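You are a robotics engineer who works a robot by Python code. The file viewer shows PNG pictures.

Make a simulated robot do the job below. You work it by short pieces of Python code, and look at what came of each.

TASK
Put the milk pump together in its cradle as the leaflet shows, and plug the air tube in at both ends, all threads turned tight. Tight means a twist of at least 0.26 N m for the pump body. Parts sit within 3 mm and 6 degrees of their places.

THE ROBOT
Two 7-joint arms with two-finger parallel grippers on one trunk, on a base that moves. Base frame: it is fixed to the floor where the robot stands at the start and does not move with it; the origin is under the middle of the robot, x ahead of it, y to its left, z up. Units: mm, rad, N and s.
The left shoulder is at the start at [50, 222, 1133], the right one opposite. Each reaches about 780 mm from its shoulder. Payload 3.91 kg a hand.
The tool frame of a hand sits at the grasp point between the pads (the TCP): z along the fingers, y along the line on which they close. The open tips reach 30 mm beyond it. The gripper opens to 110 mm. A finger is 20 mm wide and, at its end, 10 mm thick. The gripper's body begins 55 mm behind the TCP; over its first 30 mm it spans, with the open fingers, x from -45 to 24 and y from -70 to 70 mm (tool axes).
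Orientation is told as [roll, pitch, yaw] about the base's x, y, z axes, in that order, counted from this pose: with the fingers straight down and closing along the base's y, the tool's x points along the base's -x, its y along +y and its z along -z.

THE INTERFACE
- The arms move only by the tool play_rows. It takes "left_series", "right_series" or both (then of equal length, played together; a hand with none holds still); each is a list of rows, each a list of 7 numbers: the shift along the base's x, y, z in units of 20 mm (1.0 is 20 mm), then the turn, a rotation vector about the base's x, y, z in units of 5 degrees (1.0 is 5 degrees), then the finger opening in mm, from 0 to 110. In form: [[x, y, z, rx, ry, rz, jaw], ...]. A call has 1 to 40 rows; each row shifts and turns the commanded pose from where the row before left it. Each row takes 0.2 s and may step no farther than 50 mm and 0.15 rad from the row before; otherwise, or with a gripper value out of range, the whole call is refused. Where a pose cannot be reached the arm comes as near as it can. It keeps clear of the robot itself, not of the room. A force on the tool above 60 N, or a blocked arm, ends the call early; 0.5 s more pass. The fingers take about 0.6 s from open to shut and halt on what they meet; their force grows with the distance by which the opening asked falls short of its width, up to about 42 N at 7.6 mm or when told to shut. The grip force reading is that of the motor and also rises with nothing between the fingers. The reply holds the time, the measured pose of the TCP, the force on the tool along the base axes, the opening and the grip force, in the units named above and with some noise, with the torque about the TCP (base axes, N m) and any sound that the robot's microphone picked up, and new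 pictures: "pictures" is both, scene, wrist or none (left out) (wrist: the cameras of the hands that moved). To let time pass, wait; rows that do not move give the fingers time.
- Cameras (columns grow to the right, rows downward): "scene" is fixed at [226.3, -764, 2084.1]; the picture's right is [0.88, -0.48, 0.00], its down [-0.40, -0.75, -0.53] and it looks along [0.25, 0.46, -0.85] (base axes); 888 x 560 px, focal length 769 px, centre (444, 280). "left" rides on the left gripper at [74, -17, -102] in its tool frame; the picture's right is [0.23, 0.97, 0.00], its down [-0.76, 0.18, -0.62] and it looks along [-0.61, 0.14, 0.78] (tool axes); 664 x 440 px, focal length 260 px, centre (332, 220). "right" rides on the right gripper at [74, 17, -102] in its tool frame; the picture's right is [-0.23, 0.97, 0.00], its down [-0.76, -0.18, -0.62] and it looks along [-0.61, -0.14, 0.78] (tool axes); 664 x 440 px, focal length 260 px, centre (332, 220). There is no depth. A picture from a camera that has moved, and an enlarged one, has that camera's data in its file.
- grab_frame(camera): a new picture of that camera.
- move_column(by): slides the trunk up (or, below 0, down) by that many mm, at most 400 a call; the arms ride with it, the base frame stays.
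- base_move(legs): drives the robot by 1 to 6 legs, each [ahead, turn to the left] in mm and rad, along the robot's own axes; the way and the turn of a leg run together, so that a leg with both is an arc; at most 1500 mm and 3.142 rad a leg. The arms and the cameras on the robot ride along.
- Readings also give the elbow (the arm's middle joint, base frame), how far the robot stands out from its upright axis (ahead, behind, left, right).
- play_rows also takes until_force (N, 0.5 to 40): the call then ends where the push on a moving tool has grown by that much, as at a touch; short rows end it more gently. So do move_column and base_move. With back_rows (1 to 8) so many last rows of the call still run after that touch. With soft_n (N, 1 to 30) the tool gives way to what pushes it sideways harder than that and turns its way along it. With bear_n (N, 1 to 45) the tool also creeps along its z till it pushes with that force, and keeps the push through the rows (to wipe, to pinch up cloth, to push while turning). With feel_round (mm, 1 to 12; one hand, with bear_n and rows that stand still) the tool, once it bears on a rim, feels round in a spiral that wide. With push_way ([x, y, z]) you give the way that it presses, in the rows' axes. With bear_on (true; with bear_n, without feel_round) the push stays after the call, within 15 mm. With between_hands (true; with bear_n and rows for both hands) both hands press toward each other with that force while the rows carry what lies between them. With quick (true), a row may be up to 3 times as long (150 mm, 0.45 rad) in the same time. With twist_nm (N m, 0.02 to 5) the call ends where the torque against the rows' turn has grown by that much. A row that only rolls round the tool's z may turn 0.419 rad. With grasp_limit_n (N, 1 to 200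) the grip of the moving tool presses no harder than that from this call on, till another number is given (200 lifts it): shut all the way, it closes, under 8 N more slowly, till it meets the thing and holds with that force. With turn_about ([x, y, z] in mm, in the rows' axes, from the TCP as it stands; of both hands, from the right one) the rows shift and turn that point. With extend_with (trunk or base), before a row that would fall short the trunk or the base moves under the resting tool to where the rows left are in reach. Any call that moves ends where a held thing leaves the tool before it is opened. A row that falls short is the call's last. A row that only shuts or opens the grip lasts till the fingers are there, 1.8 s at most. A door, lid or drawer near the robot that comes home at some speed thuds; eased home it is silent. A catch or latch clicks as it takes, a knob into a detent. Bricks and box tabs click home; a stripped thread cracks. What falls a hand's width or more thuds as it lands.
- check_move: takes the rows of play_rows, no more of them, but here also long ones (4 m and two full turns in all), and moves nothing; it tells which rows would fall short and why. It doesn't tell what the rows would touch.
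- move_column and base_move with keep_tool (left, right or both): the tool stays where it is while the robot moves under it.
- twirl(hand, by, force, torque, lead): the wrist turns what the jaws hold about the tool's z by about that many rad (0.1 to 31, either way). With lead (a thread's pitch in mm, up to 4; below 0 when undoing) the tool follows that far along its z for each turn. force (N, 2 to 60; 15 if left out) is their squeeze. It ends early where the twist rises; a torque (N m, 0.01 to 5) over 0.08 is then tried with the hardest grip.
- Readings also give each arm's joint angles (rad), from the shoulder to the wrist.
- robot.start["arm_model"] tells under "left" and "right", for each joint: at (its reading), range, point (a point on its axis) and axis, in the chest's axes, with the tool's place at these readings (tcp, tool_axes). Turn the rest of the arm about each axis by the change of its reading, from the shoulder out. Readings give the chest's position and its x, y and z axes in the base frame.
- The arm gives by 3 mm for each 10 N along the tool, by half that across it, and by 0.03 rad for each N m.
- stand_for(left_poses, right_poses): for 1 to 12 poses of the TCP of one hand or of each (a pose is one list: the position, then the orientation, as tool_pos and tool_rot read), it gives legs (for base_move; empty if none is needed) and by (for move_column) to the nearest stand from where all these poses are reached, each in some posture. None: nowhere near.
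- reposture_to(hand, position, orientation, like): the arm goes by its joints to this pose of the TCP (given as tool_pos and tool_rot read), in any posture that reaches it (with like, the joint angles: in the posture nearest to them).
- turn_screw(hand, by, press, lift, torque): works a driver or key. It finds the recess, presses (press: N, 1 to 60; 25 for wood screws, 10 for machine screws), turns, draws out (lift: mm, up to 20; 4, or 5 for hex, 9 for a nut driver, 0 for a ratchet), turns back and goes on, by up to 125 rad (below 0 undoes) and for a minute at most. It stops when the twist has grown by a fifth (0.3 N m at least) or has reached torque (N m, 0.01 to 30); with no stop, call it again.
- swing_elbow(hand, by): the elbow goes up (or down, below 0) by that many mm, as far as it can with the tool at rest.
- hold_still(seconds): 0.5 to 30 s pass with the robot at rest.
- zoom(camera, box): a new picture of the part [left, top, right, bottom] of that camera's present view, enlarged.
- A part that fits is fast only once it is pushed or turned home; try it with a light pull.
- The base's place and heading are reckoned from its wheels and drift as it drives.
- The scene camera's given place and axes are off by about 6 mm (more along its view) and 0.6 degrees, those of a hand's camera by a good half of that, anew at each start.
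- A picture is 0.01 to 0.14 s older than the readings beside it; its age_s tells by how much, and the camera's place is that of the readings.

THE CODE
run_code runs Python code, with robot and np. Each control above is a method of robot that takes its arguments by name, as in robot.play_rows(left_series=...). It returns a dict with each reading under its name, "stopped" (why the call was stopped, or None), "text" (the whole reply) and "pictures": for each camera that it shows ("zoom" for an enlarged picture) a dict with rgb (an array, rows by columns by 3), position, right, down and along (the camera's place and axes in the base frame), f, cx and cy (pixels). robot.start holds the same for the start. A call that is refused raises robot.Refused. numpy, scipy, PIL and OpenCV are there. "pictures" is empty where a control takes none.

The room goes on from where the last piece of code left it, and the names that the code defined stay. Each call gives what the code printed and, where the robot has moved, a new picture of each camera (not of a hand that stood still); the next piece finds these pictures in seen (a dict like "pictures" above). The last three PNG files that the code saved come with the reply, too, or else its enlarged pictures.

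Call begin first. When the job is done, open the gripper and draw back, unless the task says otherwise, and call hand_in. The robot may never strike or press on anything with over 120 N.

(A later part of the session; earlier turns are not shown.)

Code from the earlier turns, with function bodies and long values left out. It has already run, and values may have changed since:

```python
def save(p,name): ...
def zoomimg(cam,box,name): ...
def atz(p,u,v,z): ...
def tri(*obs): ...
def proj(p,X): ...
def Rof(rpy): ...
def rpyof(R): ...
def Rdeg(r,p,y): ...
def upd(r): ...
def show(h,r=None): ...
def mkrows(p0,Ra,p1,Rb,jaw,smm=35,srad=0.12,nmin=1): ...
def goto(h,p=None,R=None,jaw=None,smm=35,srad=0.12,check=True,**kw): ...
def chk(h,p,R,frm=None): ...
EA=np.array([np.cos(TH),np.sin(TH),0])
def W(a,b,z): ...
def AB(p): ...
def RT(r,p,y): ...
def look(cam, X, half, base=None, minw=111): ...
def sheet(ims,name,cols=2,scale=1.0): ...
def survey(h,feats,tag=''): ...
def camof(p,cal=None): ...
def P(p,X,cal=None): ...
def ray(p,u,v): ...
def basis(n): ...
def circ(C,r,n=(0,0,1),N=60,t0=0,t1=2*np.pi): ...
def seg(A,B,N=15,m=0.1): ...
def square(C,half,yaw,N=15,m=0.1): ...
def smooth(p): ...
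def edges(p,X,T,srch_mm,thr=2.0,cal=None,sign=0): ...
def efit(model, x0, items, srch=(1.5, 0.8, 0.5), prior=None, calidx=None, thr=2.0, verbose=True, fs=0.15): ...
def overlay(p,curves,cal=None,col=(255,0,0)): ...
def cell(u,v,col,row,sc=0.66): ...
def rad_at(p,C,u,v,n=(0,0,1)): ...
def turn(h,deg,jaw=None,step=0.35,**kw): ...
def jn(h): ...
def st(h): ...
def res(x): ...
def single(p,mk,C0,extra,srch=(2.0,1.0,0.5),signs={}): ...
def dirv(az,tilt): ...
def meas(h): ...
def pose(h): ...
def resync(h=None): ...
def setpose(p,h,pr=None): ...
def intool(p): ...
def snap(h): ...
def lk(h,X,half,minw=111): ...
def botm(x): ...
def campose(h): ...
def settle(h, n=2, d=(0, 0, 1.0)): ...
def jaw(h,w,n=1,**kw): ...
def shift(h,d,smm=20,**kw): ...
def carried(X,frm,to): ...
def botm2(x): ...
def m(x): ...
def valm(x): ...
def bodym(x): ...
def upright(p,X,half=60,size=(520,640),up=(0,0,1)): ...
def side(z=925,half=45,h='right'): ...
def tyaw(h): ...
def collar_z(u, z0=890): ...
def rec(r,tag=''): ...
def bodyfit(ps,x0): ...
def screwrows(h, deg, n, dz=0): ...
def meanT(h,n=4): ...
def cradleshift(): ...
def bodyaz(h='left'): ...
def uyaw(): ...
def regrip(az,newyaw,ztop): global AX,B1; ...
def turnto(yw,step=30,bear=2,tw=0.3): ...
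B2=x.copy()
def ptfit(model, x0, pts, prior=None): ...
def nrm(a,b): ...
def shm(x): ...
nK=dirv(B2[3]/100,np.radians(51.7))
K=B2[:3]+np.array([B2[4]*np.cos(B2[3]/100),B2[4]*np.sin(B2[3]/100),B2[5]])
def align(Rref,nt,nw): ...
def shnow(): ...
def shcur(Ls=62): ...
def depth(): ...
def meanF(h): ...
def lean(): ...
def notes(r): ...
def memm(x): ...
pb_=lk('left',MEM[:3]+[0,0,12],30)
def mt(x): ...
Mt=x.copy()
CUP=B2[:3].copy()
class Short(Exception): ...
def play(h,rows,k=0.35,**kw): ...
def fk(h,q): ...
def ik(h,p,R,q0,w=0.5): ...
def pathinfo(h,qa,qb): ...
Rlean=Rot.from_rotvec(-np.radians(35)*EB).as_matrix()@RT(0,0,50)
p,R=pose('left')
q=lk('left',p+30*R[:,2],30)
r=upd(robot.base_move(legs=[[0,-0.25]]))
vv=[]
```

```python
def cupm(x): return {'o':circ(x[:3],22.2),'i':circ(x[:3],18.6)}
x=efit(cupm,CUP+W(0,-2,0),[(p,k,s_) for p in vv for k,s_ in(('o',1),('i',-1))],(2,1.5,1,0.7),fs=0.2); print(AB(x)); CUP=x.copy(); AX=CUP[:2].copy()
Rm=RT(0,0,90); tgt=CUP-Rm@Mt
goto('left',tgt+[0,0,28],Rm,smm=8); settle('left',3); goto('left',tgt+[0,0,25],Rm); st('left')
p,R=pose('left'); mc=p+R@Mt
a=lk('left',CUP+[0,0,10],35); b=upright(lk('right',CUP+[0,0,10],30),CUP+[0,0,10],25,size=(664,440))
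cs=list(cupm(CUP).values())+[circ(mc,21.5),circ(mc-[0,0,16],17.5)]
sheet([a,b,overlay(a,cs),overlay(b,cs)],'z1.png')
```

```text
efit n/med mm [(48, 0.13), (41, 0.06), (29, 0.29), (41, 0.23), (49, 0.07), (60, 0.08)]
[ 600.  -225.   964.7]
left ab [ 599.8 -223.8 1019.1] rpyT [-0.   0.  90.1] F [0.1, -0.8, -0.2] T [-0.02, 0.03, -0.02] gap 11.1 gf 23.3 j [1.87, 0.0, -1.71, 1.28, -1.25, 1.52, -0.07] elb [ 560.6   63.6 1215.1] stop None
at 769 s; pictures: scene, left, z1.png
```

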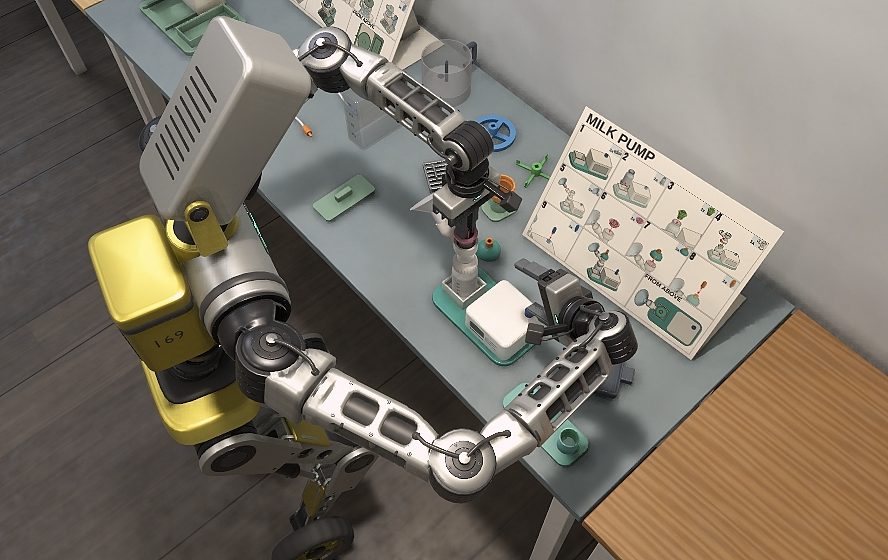

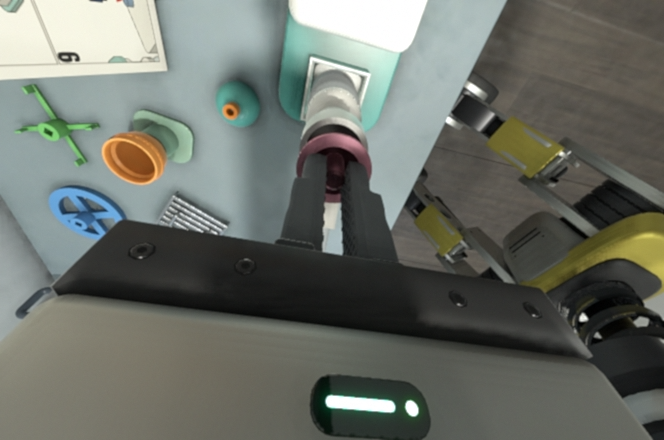

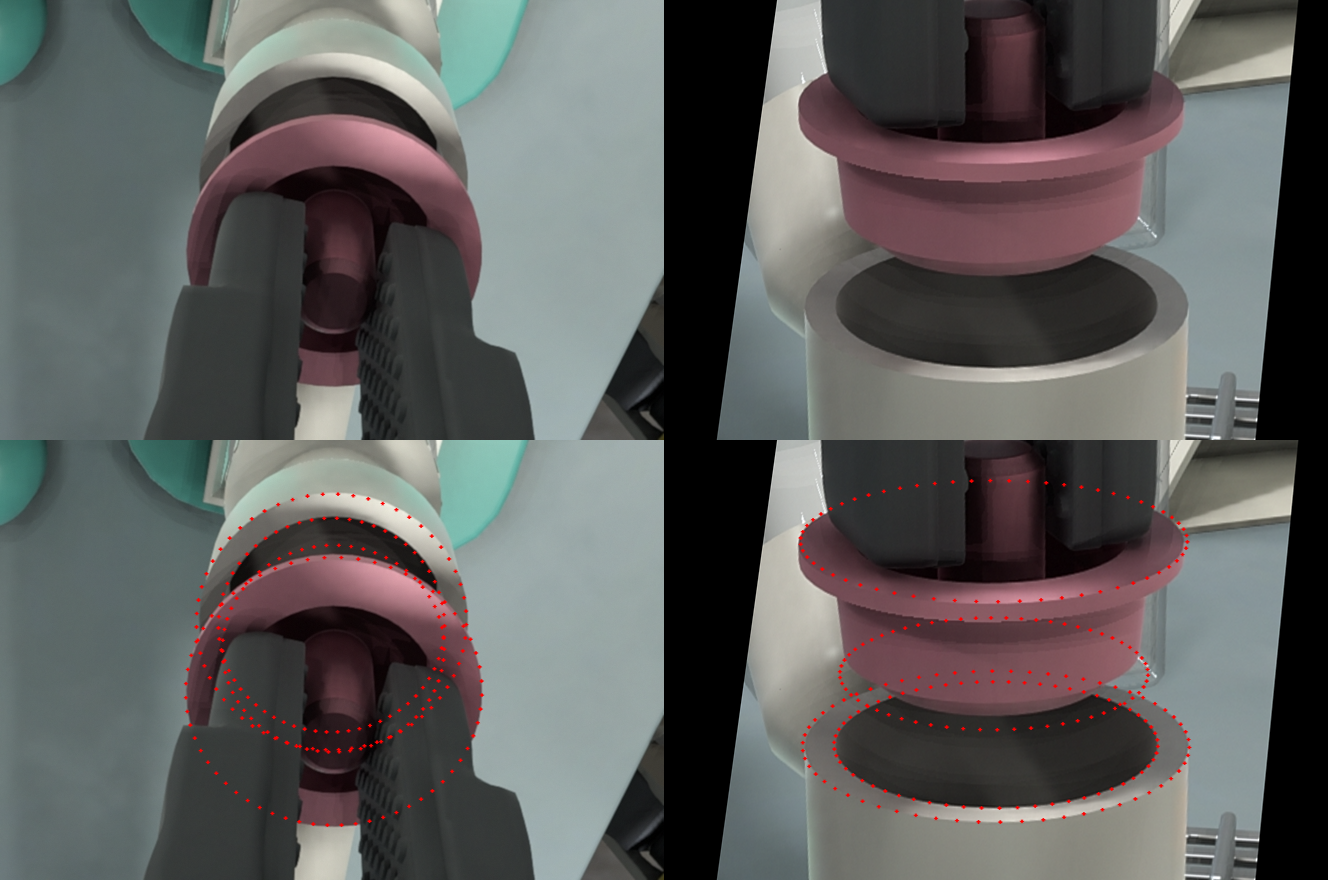

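```python
shift('left',W(0.6,0,-3))
r=shift('left',[0,0,-24],smm=1.2,until_force=2.5); st('left'); print(notes(r))
b=upright(lk('right',CUP+[0,0,5],30),CUP+[0,0,5],25,size=(664,440))
for i in range(3):
    r=shift('left',[0,0,-1.2],smm=0.6); F=meanF('left'); print(AB(meas('left')[0]),F,notes(r))
    if F[2]>6: break
c=upright(lk('right',CUP+[0,0,5],30),CUP+[0,0,5],25,size=(664,440))
sheet([b,c],'z1.png')
```

```text
STOPPED: stopped in row 17 (left hand): the force on the tool changed by as much as was asked; the commanded pose now lies on the row's line, as far along as the tool got
left ab [ 599.8 -222.7  995.9] rpyT [-0.1  0.1 90.2] F [-0.1, -0.6, 0.7] T [-0.03, -0.04, 0.02] gap 11.1 gf 22.9 j [1.83, 0.0, -1.74, 1.29, -1.27, 1.49, -0.06] elb [ 562.    64.5 1204.4] stop stopped in row 17 (left hand): the force on the tool changed by as much as was asked; the commanded pose now lies on the row's line, as far along as the tool got
["stopped in row 17 (left hand): the force on the tool changed by as much as was asked; the commanded pose now lies on the row's line, as far along as the tool got"]
[ 600.  -222.6  995.9] [-0.2 -0.4  2.5] []
[ 599.9 -222.7  995.9] [-0.   0.2  4.3] []
[ 599.9 -222.8  995.8] [ 0.1 -0.1  5.8] []
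at 778 s; pictures: scene, left, z1.png
```

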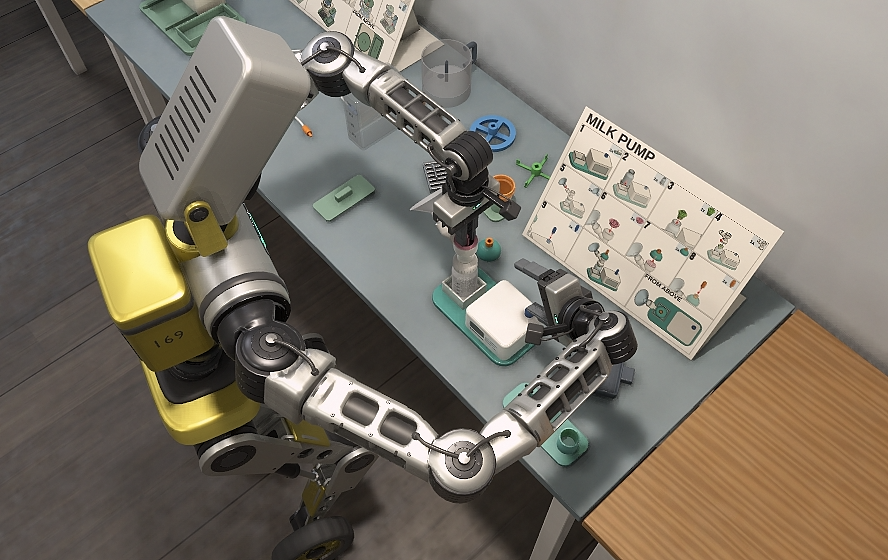

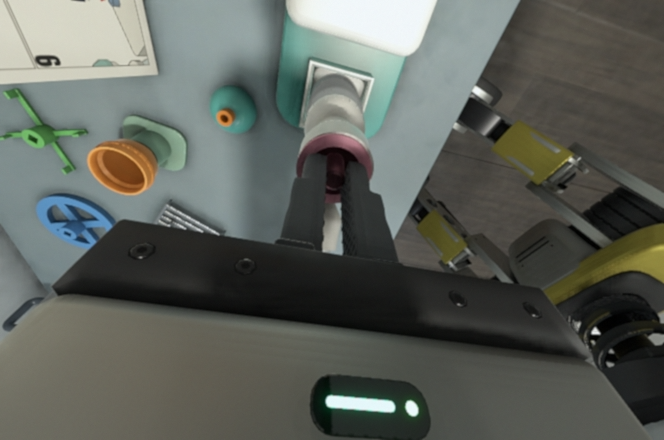

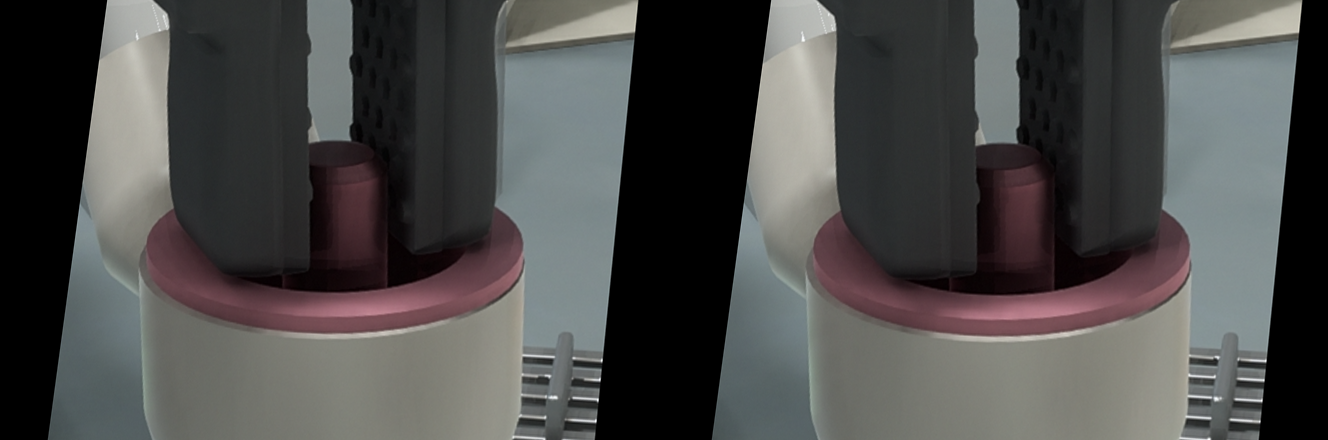

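```python
shift('left',[0,0,3.6],smm=1.2); jaw('left',26,3); resync('left'); shift('left',[0,0,25],smm=6); 
c=upright(lk('right',CUP+[0,0,5],30),CUP+[0,0,5],25,size=(664,440))
shift('left',[0,0,80]); jaw('left',100)
goto('left',W(640,-130,1100),RT(0,0,0)); settle('left',1); La=snap('left')
goto('left',W(640,-60,1100),RT(0,0,-30)); settle('left',1); Lb=snap('left')
Rb_=snap('right')
sheet([La,Lb,Rb_,c],'z1.png')
```

```text
at 789 s; pictures: scene, left, z1.png
```

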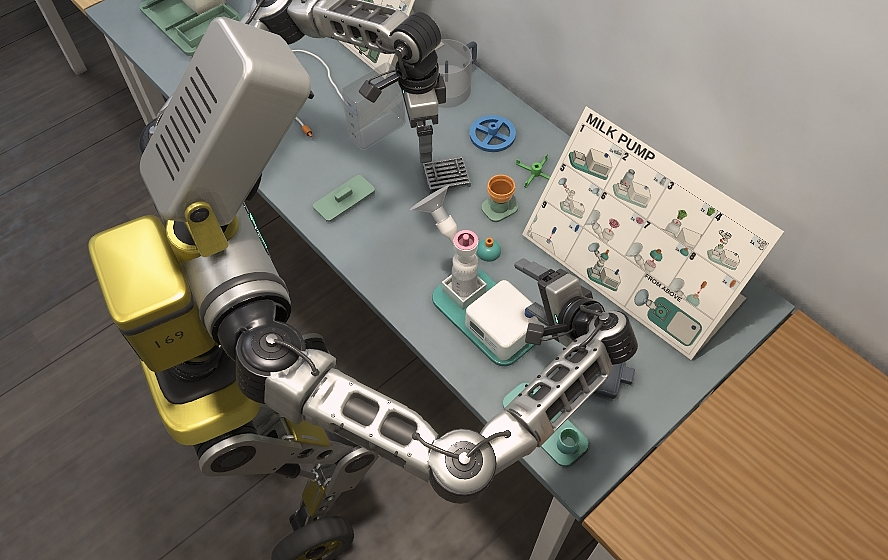

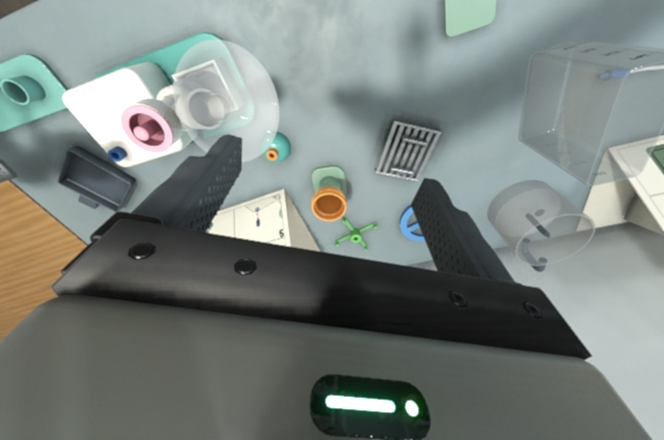

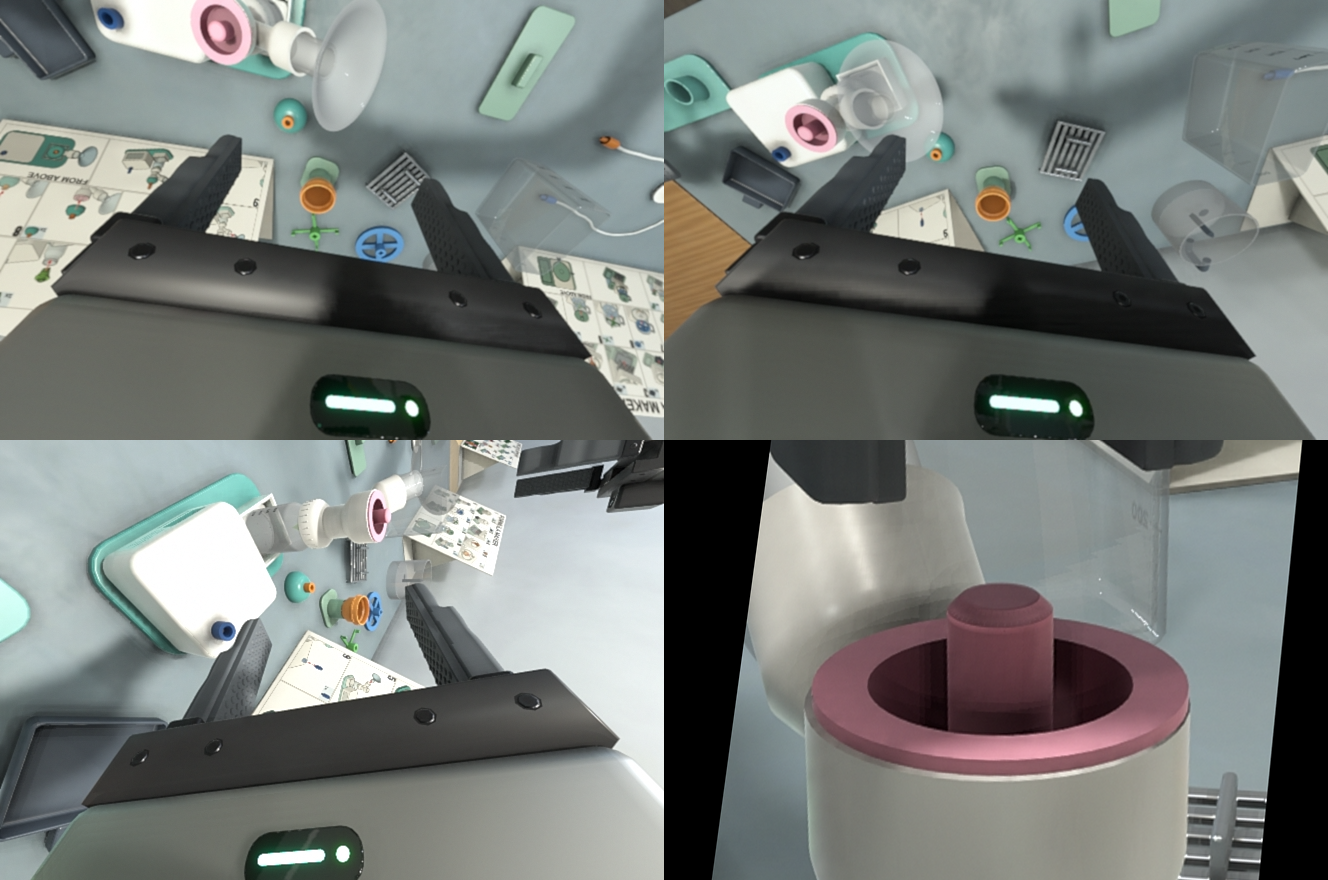

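```python
print('cap',*[AB(tri((La,287,123),(Lb,272,155),(Rb_,311,148))[0])])
print('ocup',AB(tri((La,317,197),(Lb,329,205),(Rb_,360,170))[0]))
print('leafL',AB(tri((La,274,159),(Lb,284,190),(Rb_,308,191))[0]))
S=dict(robot.start['pictures']['scene'])
for nm,(u,v,z) in dict(leafL=(523,238,778),leafR=(692,358,778),cap=(489,242,817)).items(): print(nm,AB(atz(S,u,v,z)))
print('tank top corners',AB(tri((La,521,160),(Lb,528,52))[0]))
print('shield rim',AB(K+48*nK+W(0.3,-2.2,0)))
for yw in(-144,-120):
    q,e=ik('right',W(709,-181,836),RT(0,0,yw),[1.3,0.5,-1.6,1.0,-1.6,1.4,0.5]); p,R,pts=fk('right',q); print(np.round(q,2).tolist(),e,AB(pts[3]),AB(pts[5]))
```

```text
cap [ 709.8 -182.4  814.8]
ocup [ 803.3 -117.1  851.8]
leafL [ 789.3 -200.9  784.8]
leafL [ 773.5 -222.7  778. ]
leafR [ 817.4 -629.1  778. ]
cap [ 694.1 -201.6  817. ]
tank top corners [673.8 172.1 837.3]
shield rim [ 602.7 -125.5  994.3]
[1.39, -0.02, -1.63, 0.83, -1.66, 1.41, -0.02] 0.0024241112042877417 [ 464.8 -327.  1074.9] [ 709. -181. 1026.]
[1.39, -0.02, -1.64, 0.83, -1.66, 1.4, -0.44] 0.0033335581371101387 [ 465.  -326.9 1075.6] [ 709. -181. 1026.]
at 789 s; pictures: none, as the robot has not moved
```

```python
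def pumpcloud():
    Kn=K+(CUP-B2[:3]); pts=[circ(Kn+48*nK,42,nK,N=36)[0],circ(Kn+24*nK,13,nK,N=12)[0],circ(Kn,17,nK,N=12)[0],circ(Kn-22*nK,17,nK,N=12)[0]]
    for z in np.arange(830,TOPZ[0]+1,10): pts.append(circ(np.r_[CUP[:2],z],25 if z<985 else 10,N=12)[0])
    return np.vstack(pts)
TOPZ=[980]
def segd(X,A,B):
    d=B-A;t=np.clip((X-A)@d/(d@d),0,1); return np.linalg.norm(X-A-t[:,None]*d,axis=1).min()
def boxd(Xt,lo,hi): return np.linalg.norm(np.maximum(np.maximum(np.array(lo)-Xt,Xt-np.array(hi)),0),axis=1).min()
def clear(h,q=None,X=None):
    q=jn(h) if q is None else q; X=pumpcloud() if X is None else X
    p,R,pts=fk(h,q); Xt=(X-p)@R; sy=-17 if h=='left' else 17
    return dict(upper=round(segd(X,pts[1],pts[3])-55),fore=round(segd(X,pts[3],pts[5])-50),wrist=round(segd(X,pts[5],p-100*R[:,2])-52),body=round(boxd(Xt,[-45,-70,-100],[24,70,-55])),box=round(boxd(Xt,[-72,-25,-135],[-40,25,-70])),cam=round(boxd(Xt,[50,sy-25,-135],[105,sy+25,-85])))
goto('left',W(560,150,1100),RT(0,0,0)); st('left')
CP=W(709.3,-181.5,816.5)
goto('right',W(620,-380,1100),RT(20,0,-40)); goto('right',W(690,-300,1080),RT(0,0,-120),jaw=90); st('right'); print(clear('right'))
vv=[]
for pos,yw in[((715,-200,1000),-90),((715,-190,960),-144)]:
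    goto('right',W(*pos),RT(0,0,yw),smm=15,until_force=5); settle('right',2); st('right'); print(clear('right')); vv.append(lk('right',CP-[0,0,15],40))
sheet([overlay(p,[circ(CP,8),circ(CP,4.4)]) for p in vv],'z1.png')
```

```text
left ab [ 560.8  150.2 1099.8] rpyT [-0.1 -0.   0.1] F [0.0, 0.9, 0.2] T [0.04, -0.01, 0.02] gap 100.3 gf 0.1 j [1.98, 1.26, -1.43, 2.14, -1.15, 1.93, -1.91] elb [ 453.9  397.1 1179. ] stop None
right ab [ 689.8 -299.9 1080.2] rpyT [   0.    -0.  -120.1] F [1.1, 0.3, 1.0] T [-0.01, 0.03, 0.0] gap 89.8 gf 0.2 j [1.9, 0.28, -1.69, 1.0, -1.29, 1.72, -0.58] elb [ 427.3 -411.5 1223.3] stop None
{'upper': 277, 'fore': 237, 'wrist': 168, 'body': 146, 'box': 189, 'cam': 189}
right ab [ 715.9 -200.3 1000.1] rpyT [ -0.2   0.1 -89.8] F [0.0, 0.5, 0.2] T [0.02, 0.0, 0.02] gap 89.8 gf 0.1 j [1.74, 0.03, -1.69, 0.86, -1.36, 1.6, -1.0] elb [ 462.8 -339.2 1177.1] stop None
{'upper': 196, 'fore': 136, 'wrist': 78, 'body': 48, 'box': 112, 'cam': 100}
right ab [ 714.3 -191.5  960.7] rpyT [  -0.1   -0.2 -143.9] F [0.0, -0.5, 0.2] T [-0.01, 0.0, -0.01] gap 89.8 gf 0.2 j [1.72, 0.01, -1.79, 0.88, -1.32, 1.5, -0.04] elb [ 463.6 -337.4 1166.9] stop None
{'upper': 184, 'fore': 104, 'wrist': 52, 'body': 17, 'box': 54, 'cam': 118}
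at 805 s; pictures: scene, right, left, z1.png
```

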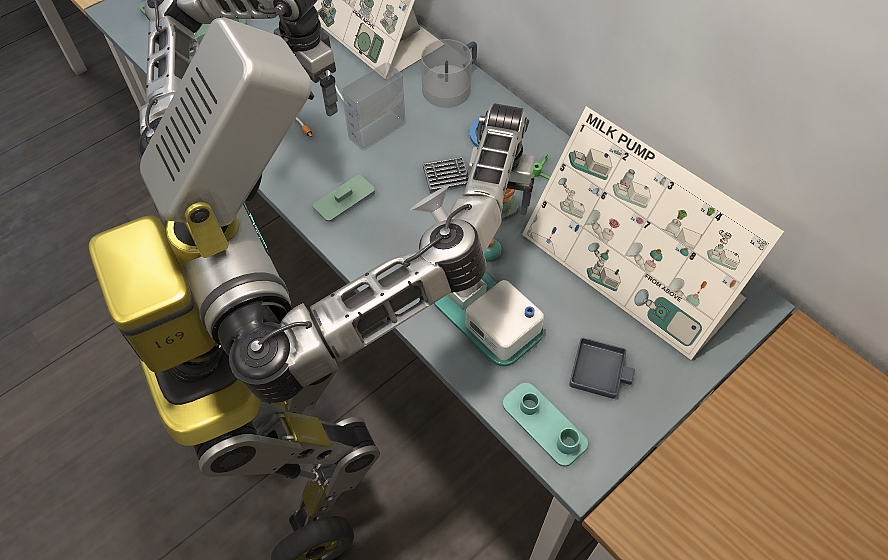

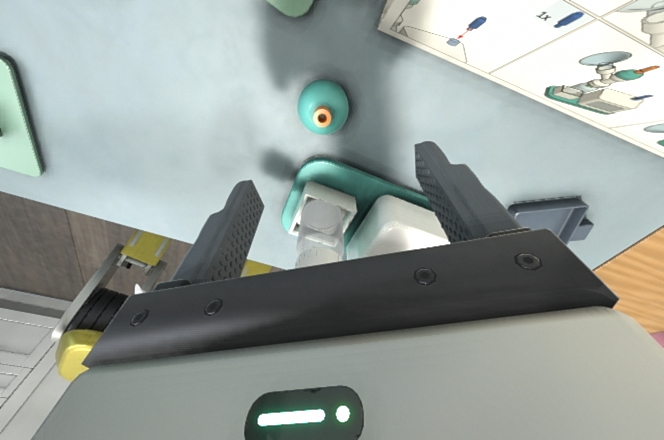

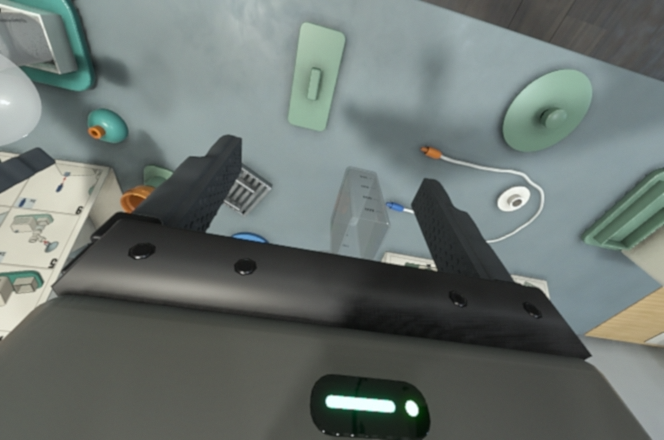

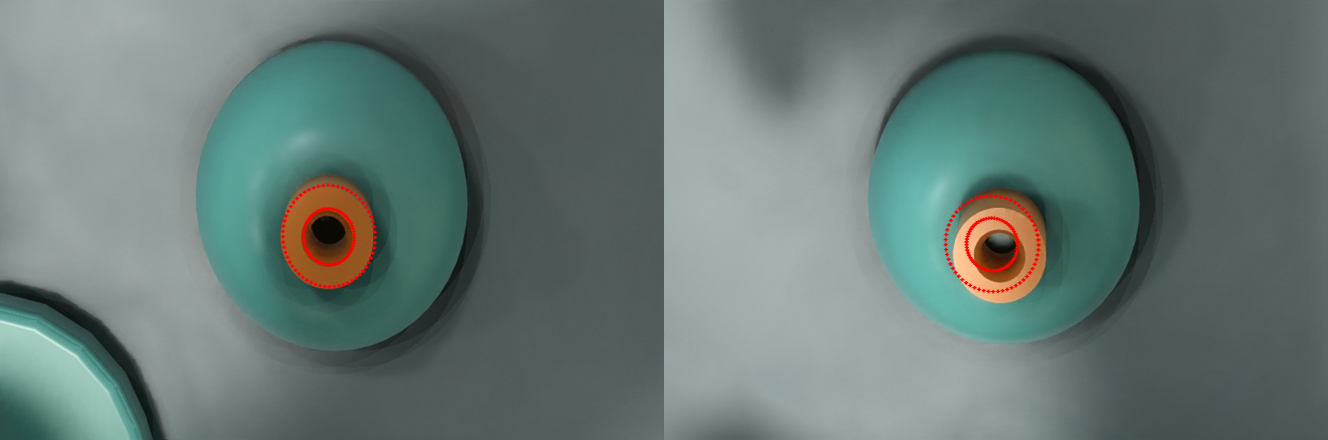

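```python
def capm(x): return {'o':circ(x[:3],8),'i':circ(x[:3],4.4)}
X,e=tri((vv[0],328,238),(vv[1],999-664,255)); print(AB(X),e)
x=efit(capm,X,[(p,k,s_) for p in vv for k,s_ in(('o',1),('i',-1))],(1,0.7),fs=0.2); print(AB(x)); CP=x.copy()
for yw in(-110,-130,-144,-160,-180):
    out=[];q=jn('right')
    for z in(960,930,900,870,836):
        q,e=ik('right',np.r_[CP[:2],z],RT(0,0,yw),q); c=clear('right',q); out.append((c['fore'],c['wrist'],c['body'],c['box'],c['cam']))
    print(yw,out)
```

```text
[ 708.8 -182.3  817.2] [0.9, 0.9]
efit n/med mm [(60, 0.08), (60, 0.07), (34, 0.35), (36, 0.31)]
[ 708.9 -181.7  816.9]
-110 [(98, 43, 11, 63, 86), (76, 32, 9, 43, 76), (55, 29, 9, 38, 74), (37, 30, 13, 38, 74), (19, 30, 13, 38, 77)]
-130 [(99, 43, 12, 54, 101), (76, 32, 11, 28, 92), (55, 29, 10, 20, 91), (37, 30, 10, 20, 91), (19, 30, 14, 20, 94)]
-144 [(99, 43, 5, 52, 110), (76, 32, 5, 27, 103), (55, 29, 9, 18, 102), (37, 30, 16, 18, 102), (19, 30, 27, 18, 104)]
-160 [(99, 43, 7, 36, 120), (76, 32, 0, 28, 113), (55, 29, 0, 20, 112), (38, 30, 19, 15, 112), (20, 30, 40, 15, 115)]
-180 [(99, 43, 24, 17, 129), (77, 32, 19, 13, 123), (56, 29, 19, 13, 123), (38, 30, 25, 17, 123), (20, 30, 40, 17, 126)]
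at 805 s; pictures: none, as the robot has not moved
```

```python
Rc_=RT(0,0,-178)
goto('right',np.r_[CP[:2],985]+8*EA,None,jaw=26,smm=15,until_force=5)
goto('right',None,Rc_,srad=0.1,until_force=5)
r=upd(robot.swing_elbow(hand='right',by=30)); resync('right'); print(notes(r))
for z,da in((940,8),(900,6),(865,0)):
    r=goto('right',np.r_[CP[:2],z]+da*EA,Rc_,smm=10,until_force=4); print(clear('right'))
    if r['stopped']: break
settle('right',3); st('right')
p1=lk('right',CP-[0,0,10],35); Lq=lk('left',W(660,-190,930),150)
sheet([overlay(p1,capm(CP).values()),Lq],'z1.png')
```

```text
[]
{'upper': 191, 'fore': 88, 'wrist': 41, 'body': 25, 'box': 18, 'cam': 131}
{'upper': 174, 'fore': 59, 'wrist': 34, 'body': 24, 'box': 16, 'cam': 127}
{'upper': 162, 'fore': 36, 'wrist': 29, 'body': 26, 'box': 16, 'cam': 122}
right ab [ 710.3 -182.2  865.1] rpyT [  -0.1    0.3 -178. ] F [0.0, 0.2, 0.0] T [0.03, 0.0, -0.02] gap 26.4 gf 0.0 j [1.68, -0.07, -2.16, 0.88, -1.08, 1.19, 0.54] elb [ 471.6 -312.8 1152. ] stop None
at 818 s; pictures: scene, right, z1.png
```

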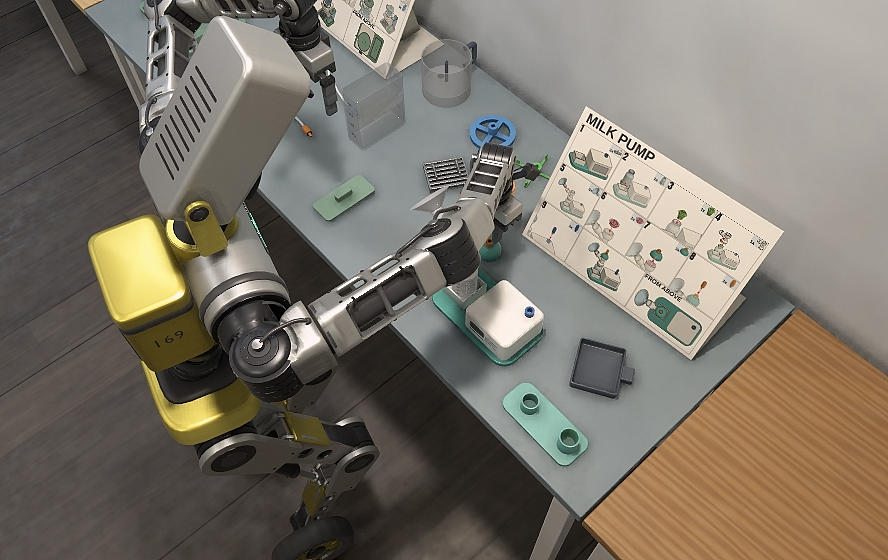

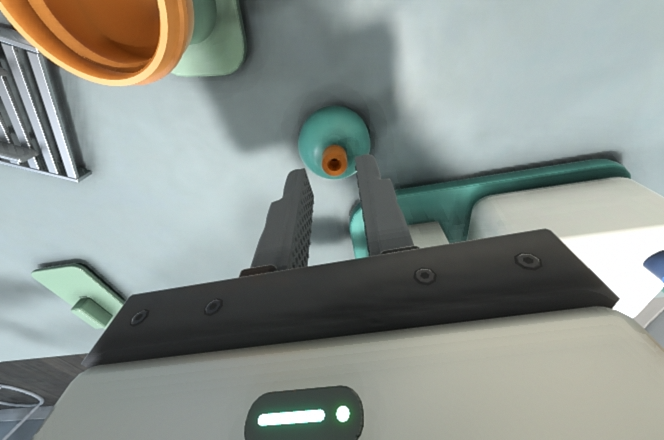

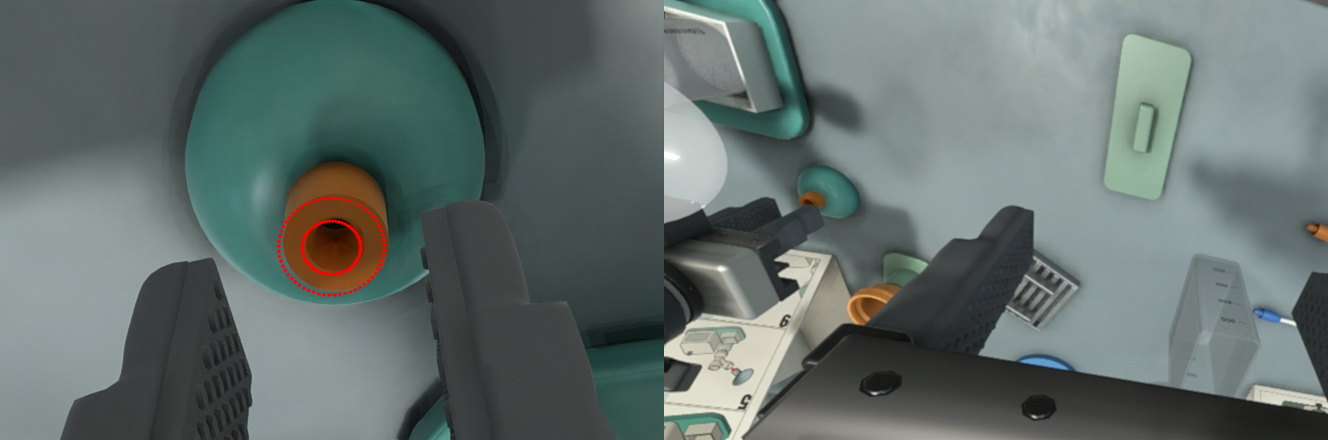

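```python
x=efit(lambda x:capm(np.r_[x,CP[2]]),CP[:2],[(p1,'o'),(p1,'i',-1)],(1,0.7),fs=0.2); print(AB(np.r_[x,0])); 
goto('right',np.r_[x,846],Rc_,jaw=22,smm=6,until_force=3)
r=shift('right',[0,0,-15],smm=1,until_force=2); st('right'); print(clear('right'))
shift('right',[0,0,0.8]); jaw('right',0,8,grasp_limit_n=35); st('right'); gC=pose('right')
pa=lk('right',CP-[0,0,10],35)
shift('right',[0,0,12],smm=2); st('right'); pb2=lk('right',CP+[0,0,2],35)
sheet([overlay(pa,capm(CP).values()),overlay(pb2,[carried(c[0],gC,pose('right')) for c in capm(CP).values()])],'z1.png')
```

```text
efit n/med mm [(60, 0.04), (60, 0.05)]
[ 709.3 -182.5    0. ]
STOPPED: stopped in row 14 (right hand): the force on the tool changed by as much as was asked; the commanded pose now lies on the row's line, as far along as the tool got
right ab [ 708.7 -182.9  834.4] rpyT [   0.2    0.  -178. ] F [-0.9, -1.0, 0.0] T [-0.03, 0.03, -0.04] gap 22.4 gf 0.1 j [1.61, -0.1, -2.18, 0.83, -1.1, 1.17, 0.52] elb [ 472.7 -308.7 1130.8] stop stopped in row 14 (right hand): the force on the tool changed by as much as was asked; the commanded pose now lies on the row's line, as far along as the tool got
{'upper': 143, 'fore': 23, 'wrist': 29, 'body': 40, 'box': 16, 'cam': 125}
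right ab [ 708.8 -183.1  836.1] rpyT [   0.2    0.  -178. ] F [-0.3, -1.0, 0.0] T [0.03, -0.01, -0.01] gap 14.9 gf 32.7 j [1.61, -0.1, -2.18, 0.83, -1.1, 1.17, 0.52] elb [ 474.3 -310.3 1129.9] stop None
right ab [ 708.9 -182.7  848.1] rpyT [   0.2    0.  -178. ] F [0.1, 0.1, -0.4] T [0.01, 0.0, -0.02] gap 14.9 gf 32.8 j [1.64, -0.09, -2.17, 0.85, -1.09, 1.18, 0.53] elb [ 473.7 -312.2 1139.3] stop None
at 826 s; pictures: scene, right, z1.png
```

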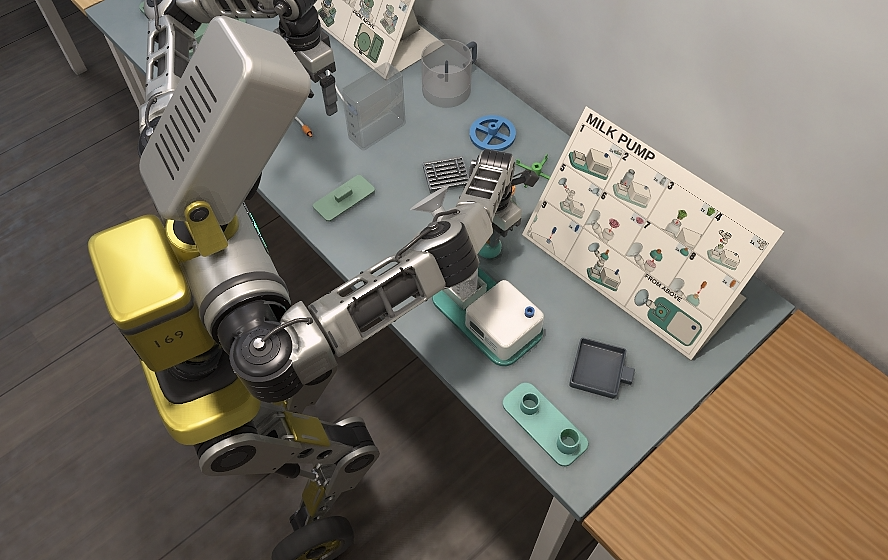

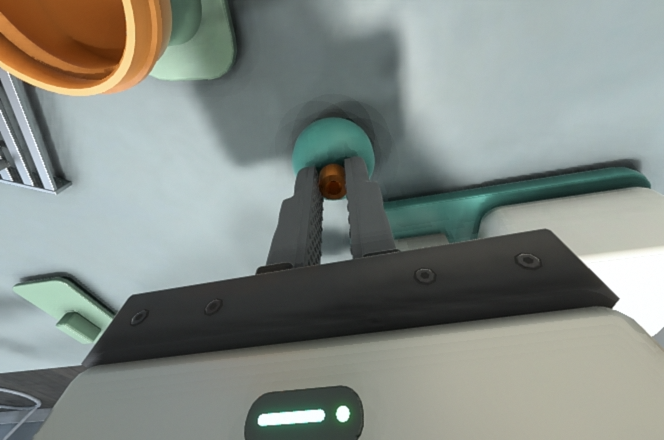

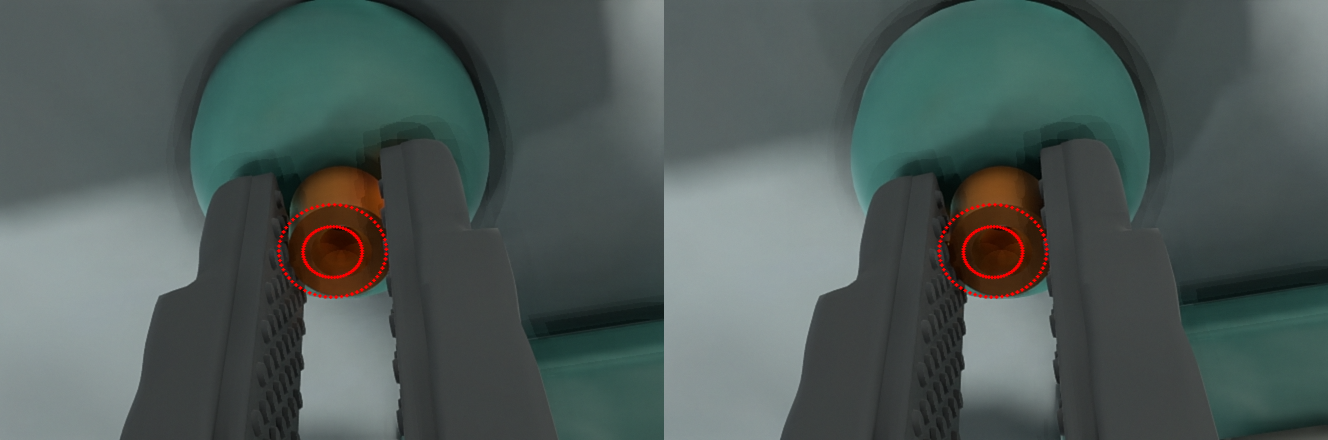

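```python
pt=intool(pb2)
def ct(x): return {'o':circ(x[:3],8,(0,0,-1)),'i':circ(x[:3],4.4,(0,0,-1))}
x=efit(ct,[0,0.8,19],[(pt,'o'),(pt,'i',-1)],(1,0.7,0.5),thr=0.7,fs=0.2,prior=lambda x:np.array([(x[2]-18.8)*3])); print(x); Cpt=x.copy()
for z in(900,1000,1100):
    goto('right',np.r_[CP[:2],z]+8*EA,Rc_,smm=15,until_force=5)
print(clear('right'))
MC=CUP+[0,0,2.3]
def memm2(x): return {'o':circ(x[:3],21.5),'i':circ(x[:3],15.1)}
vv=[]
for (off,z,yw) in[((25,0),1100,-178),((0,18),1100,-90),((0,-10),1095,-250)]:
    if yw==-250: goto('right',None,RT(0,0,-178))
    goto('right',np.r_[CUP[:2],z]-W(*off,0)*(1 if yw!=-250 else 1),RT(0,0,yw),smm=15); settle('right',2); st('right'); vv.append(lk('right',MC,40))
sheet([overlay(pt,ct(Cpt).values())]+[overlay(p,memm2(MC).values()) for p in vv],'z1.png')
```

```text
efit n/med mm [(54, 0.07), (54, 0.06)]
[ 0.1 -0.  18.8]
{'upper': 239, 'fore': 205, 'wrist': 150, 'body': 140, 'box': 147, 'cam': 216}
right ab [ 575.8 -224.8 1099.5] rpyT [   0.2   -0.1 -178.1] F [-0.2, 0.2, -0.6] T [0.0, 0.0, 0.02] gap 14.9 gf 33.4 j [2.28, 0.37, -1.97, 1.61, -0.92, 1.47, 0.78] elb [ 369.4 -422.6 1306.9] stop None
right ab [ 598.8 -242.5 1099.8] rpyT [ -0.4   0.2 -90.1] F [1.0, 0.0, -0.1] T [0.02, 0.01, 0.01] gap 14.9 gf 33.6 j [2.08, 0.41, -1.76, 1.51, -1.1, 1.64, -0.76] elb [ 390.1 -436.9 1266.2] stop None
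right ab [ 600.1 -216.3 1095.6] rpyT [ -0.   -0.2 110.4] F [-0.3, -0.1, 0.6] T [0.02, -0.02, 0.0] gap 14.9 gf 33.2 j [2.37, 0.23, -2.18, 1.5, -0.75, 1.36, 1.88] elb [ 365.7 -384.7 1332.9] stop None
at 852 s; pictures: scene, right, z1.png
```

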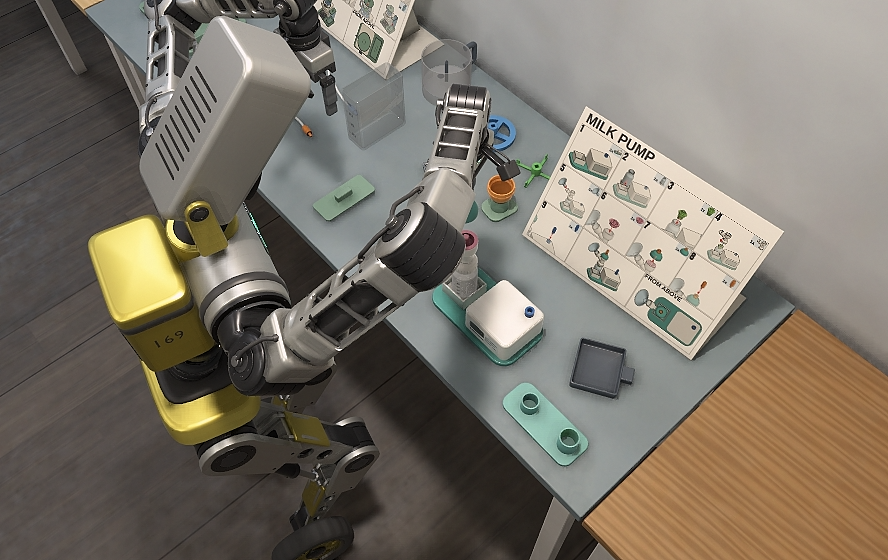

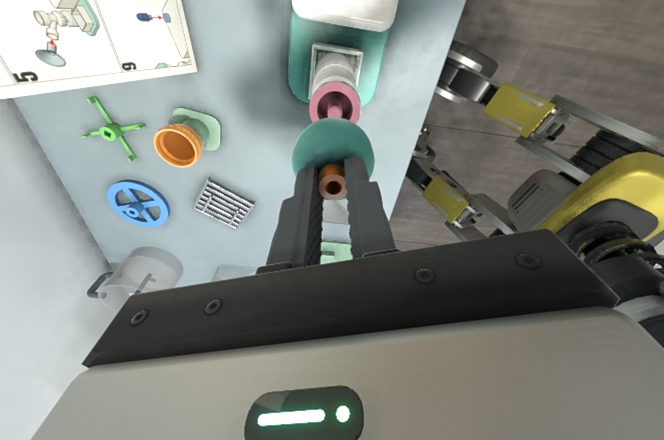

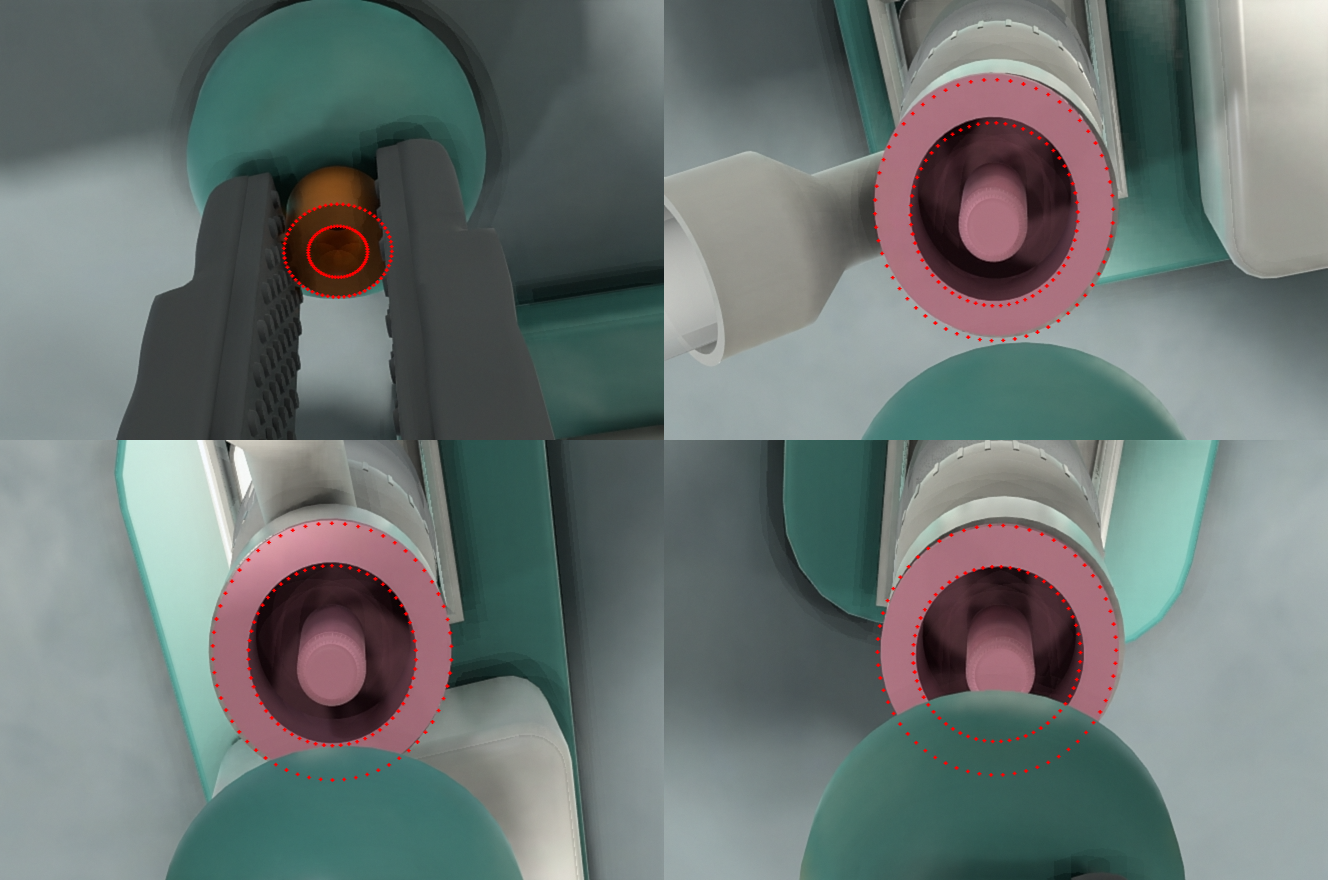

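```python
x=efit(memm2,MC,[(p,k,s_) for p in vv for k,s_ in(('o',0),('i',-1))],(1.2,0.8,0.6),fs=0.2); print(AB(x),AB(CUP))
Rc2=RT(0,0,-178)
goto('right',np.r_[CUP[:2],1090],Rc2); goto('right',np.r_[CUP[:2],1048],Rc2,smm=8,until_force=3); settle('right',3); goto('right',np.r_[CUP[:2],1044],Rc2); st('right')
pa=lk('right',CUP+[0,0,15],40)
r=shift('right',[0,0,-35],smm=1.2,until_force=2.5); st('right'); print(notes(r))
pb3=lk('right',CUP+[0,0,15],40)
q=robot.zoom(camera='scene',box=[395,195,543,288])['pictures']['zoom'];save(q,'z2.png')
sheet([overlay(pa,[circ(CUP,22.2)]),pb3],'z1.png')
```

```text
efit n/med mm [(51, 0.18), (59, 0.22), (49, 0.22), (60, 0.14), (37, 0.29), (30, 0.43)]
[ 600.1 -224.9  964.7] [ 600.  -225.   964.7]
right ab [ 599.7 -224.9 1043.9] rpyT [   0.2    0.1 -178. ] F [-0.2, 0.2, -0.3] T [-0.01, -0.05, 0.05] gap 14.9 gf 33.2 j [2.17, 0.33, -2.03, 1.59, -1.01, 1.36, 0.77] elb [ 392.  -417.  1283.1] stop None
STOPPED: stopped in row 22 (right hand): the force on the tool changed by as much as was asked; the commanded pose now lies on the row's line, as far along as the tool got
right ab [ 599.4 -224.6 1021.1] rpyT [   0.3    0.2 -178. ] F [0.3, -0.1, 0.3] T [-0.03, 0.0, 0.03] gap 14.9 gf 33.0 j [2.13, 0.33, -2.05, 1.61, -1.04, 1.31, 0.79] elb [ 397.3 -416.8 1275.7] stop stopped in row 22 (right hand): the force on the tool changed by as much as was asked; the commanded pose now lies on the row's line, as far along as the tool got
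["stopped in row 22 (right hand): the force on the tool changed by as much as was asked; the commanded pose now lies on the row's line, as far along as the tool got"]
at 864 s; pictures: scene, right, z2.png, z1.png
```

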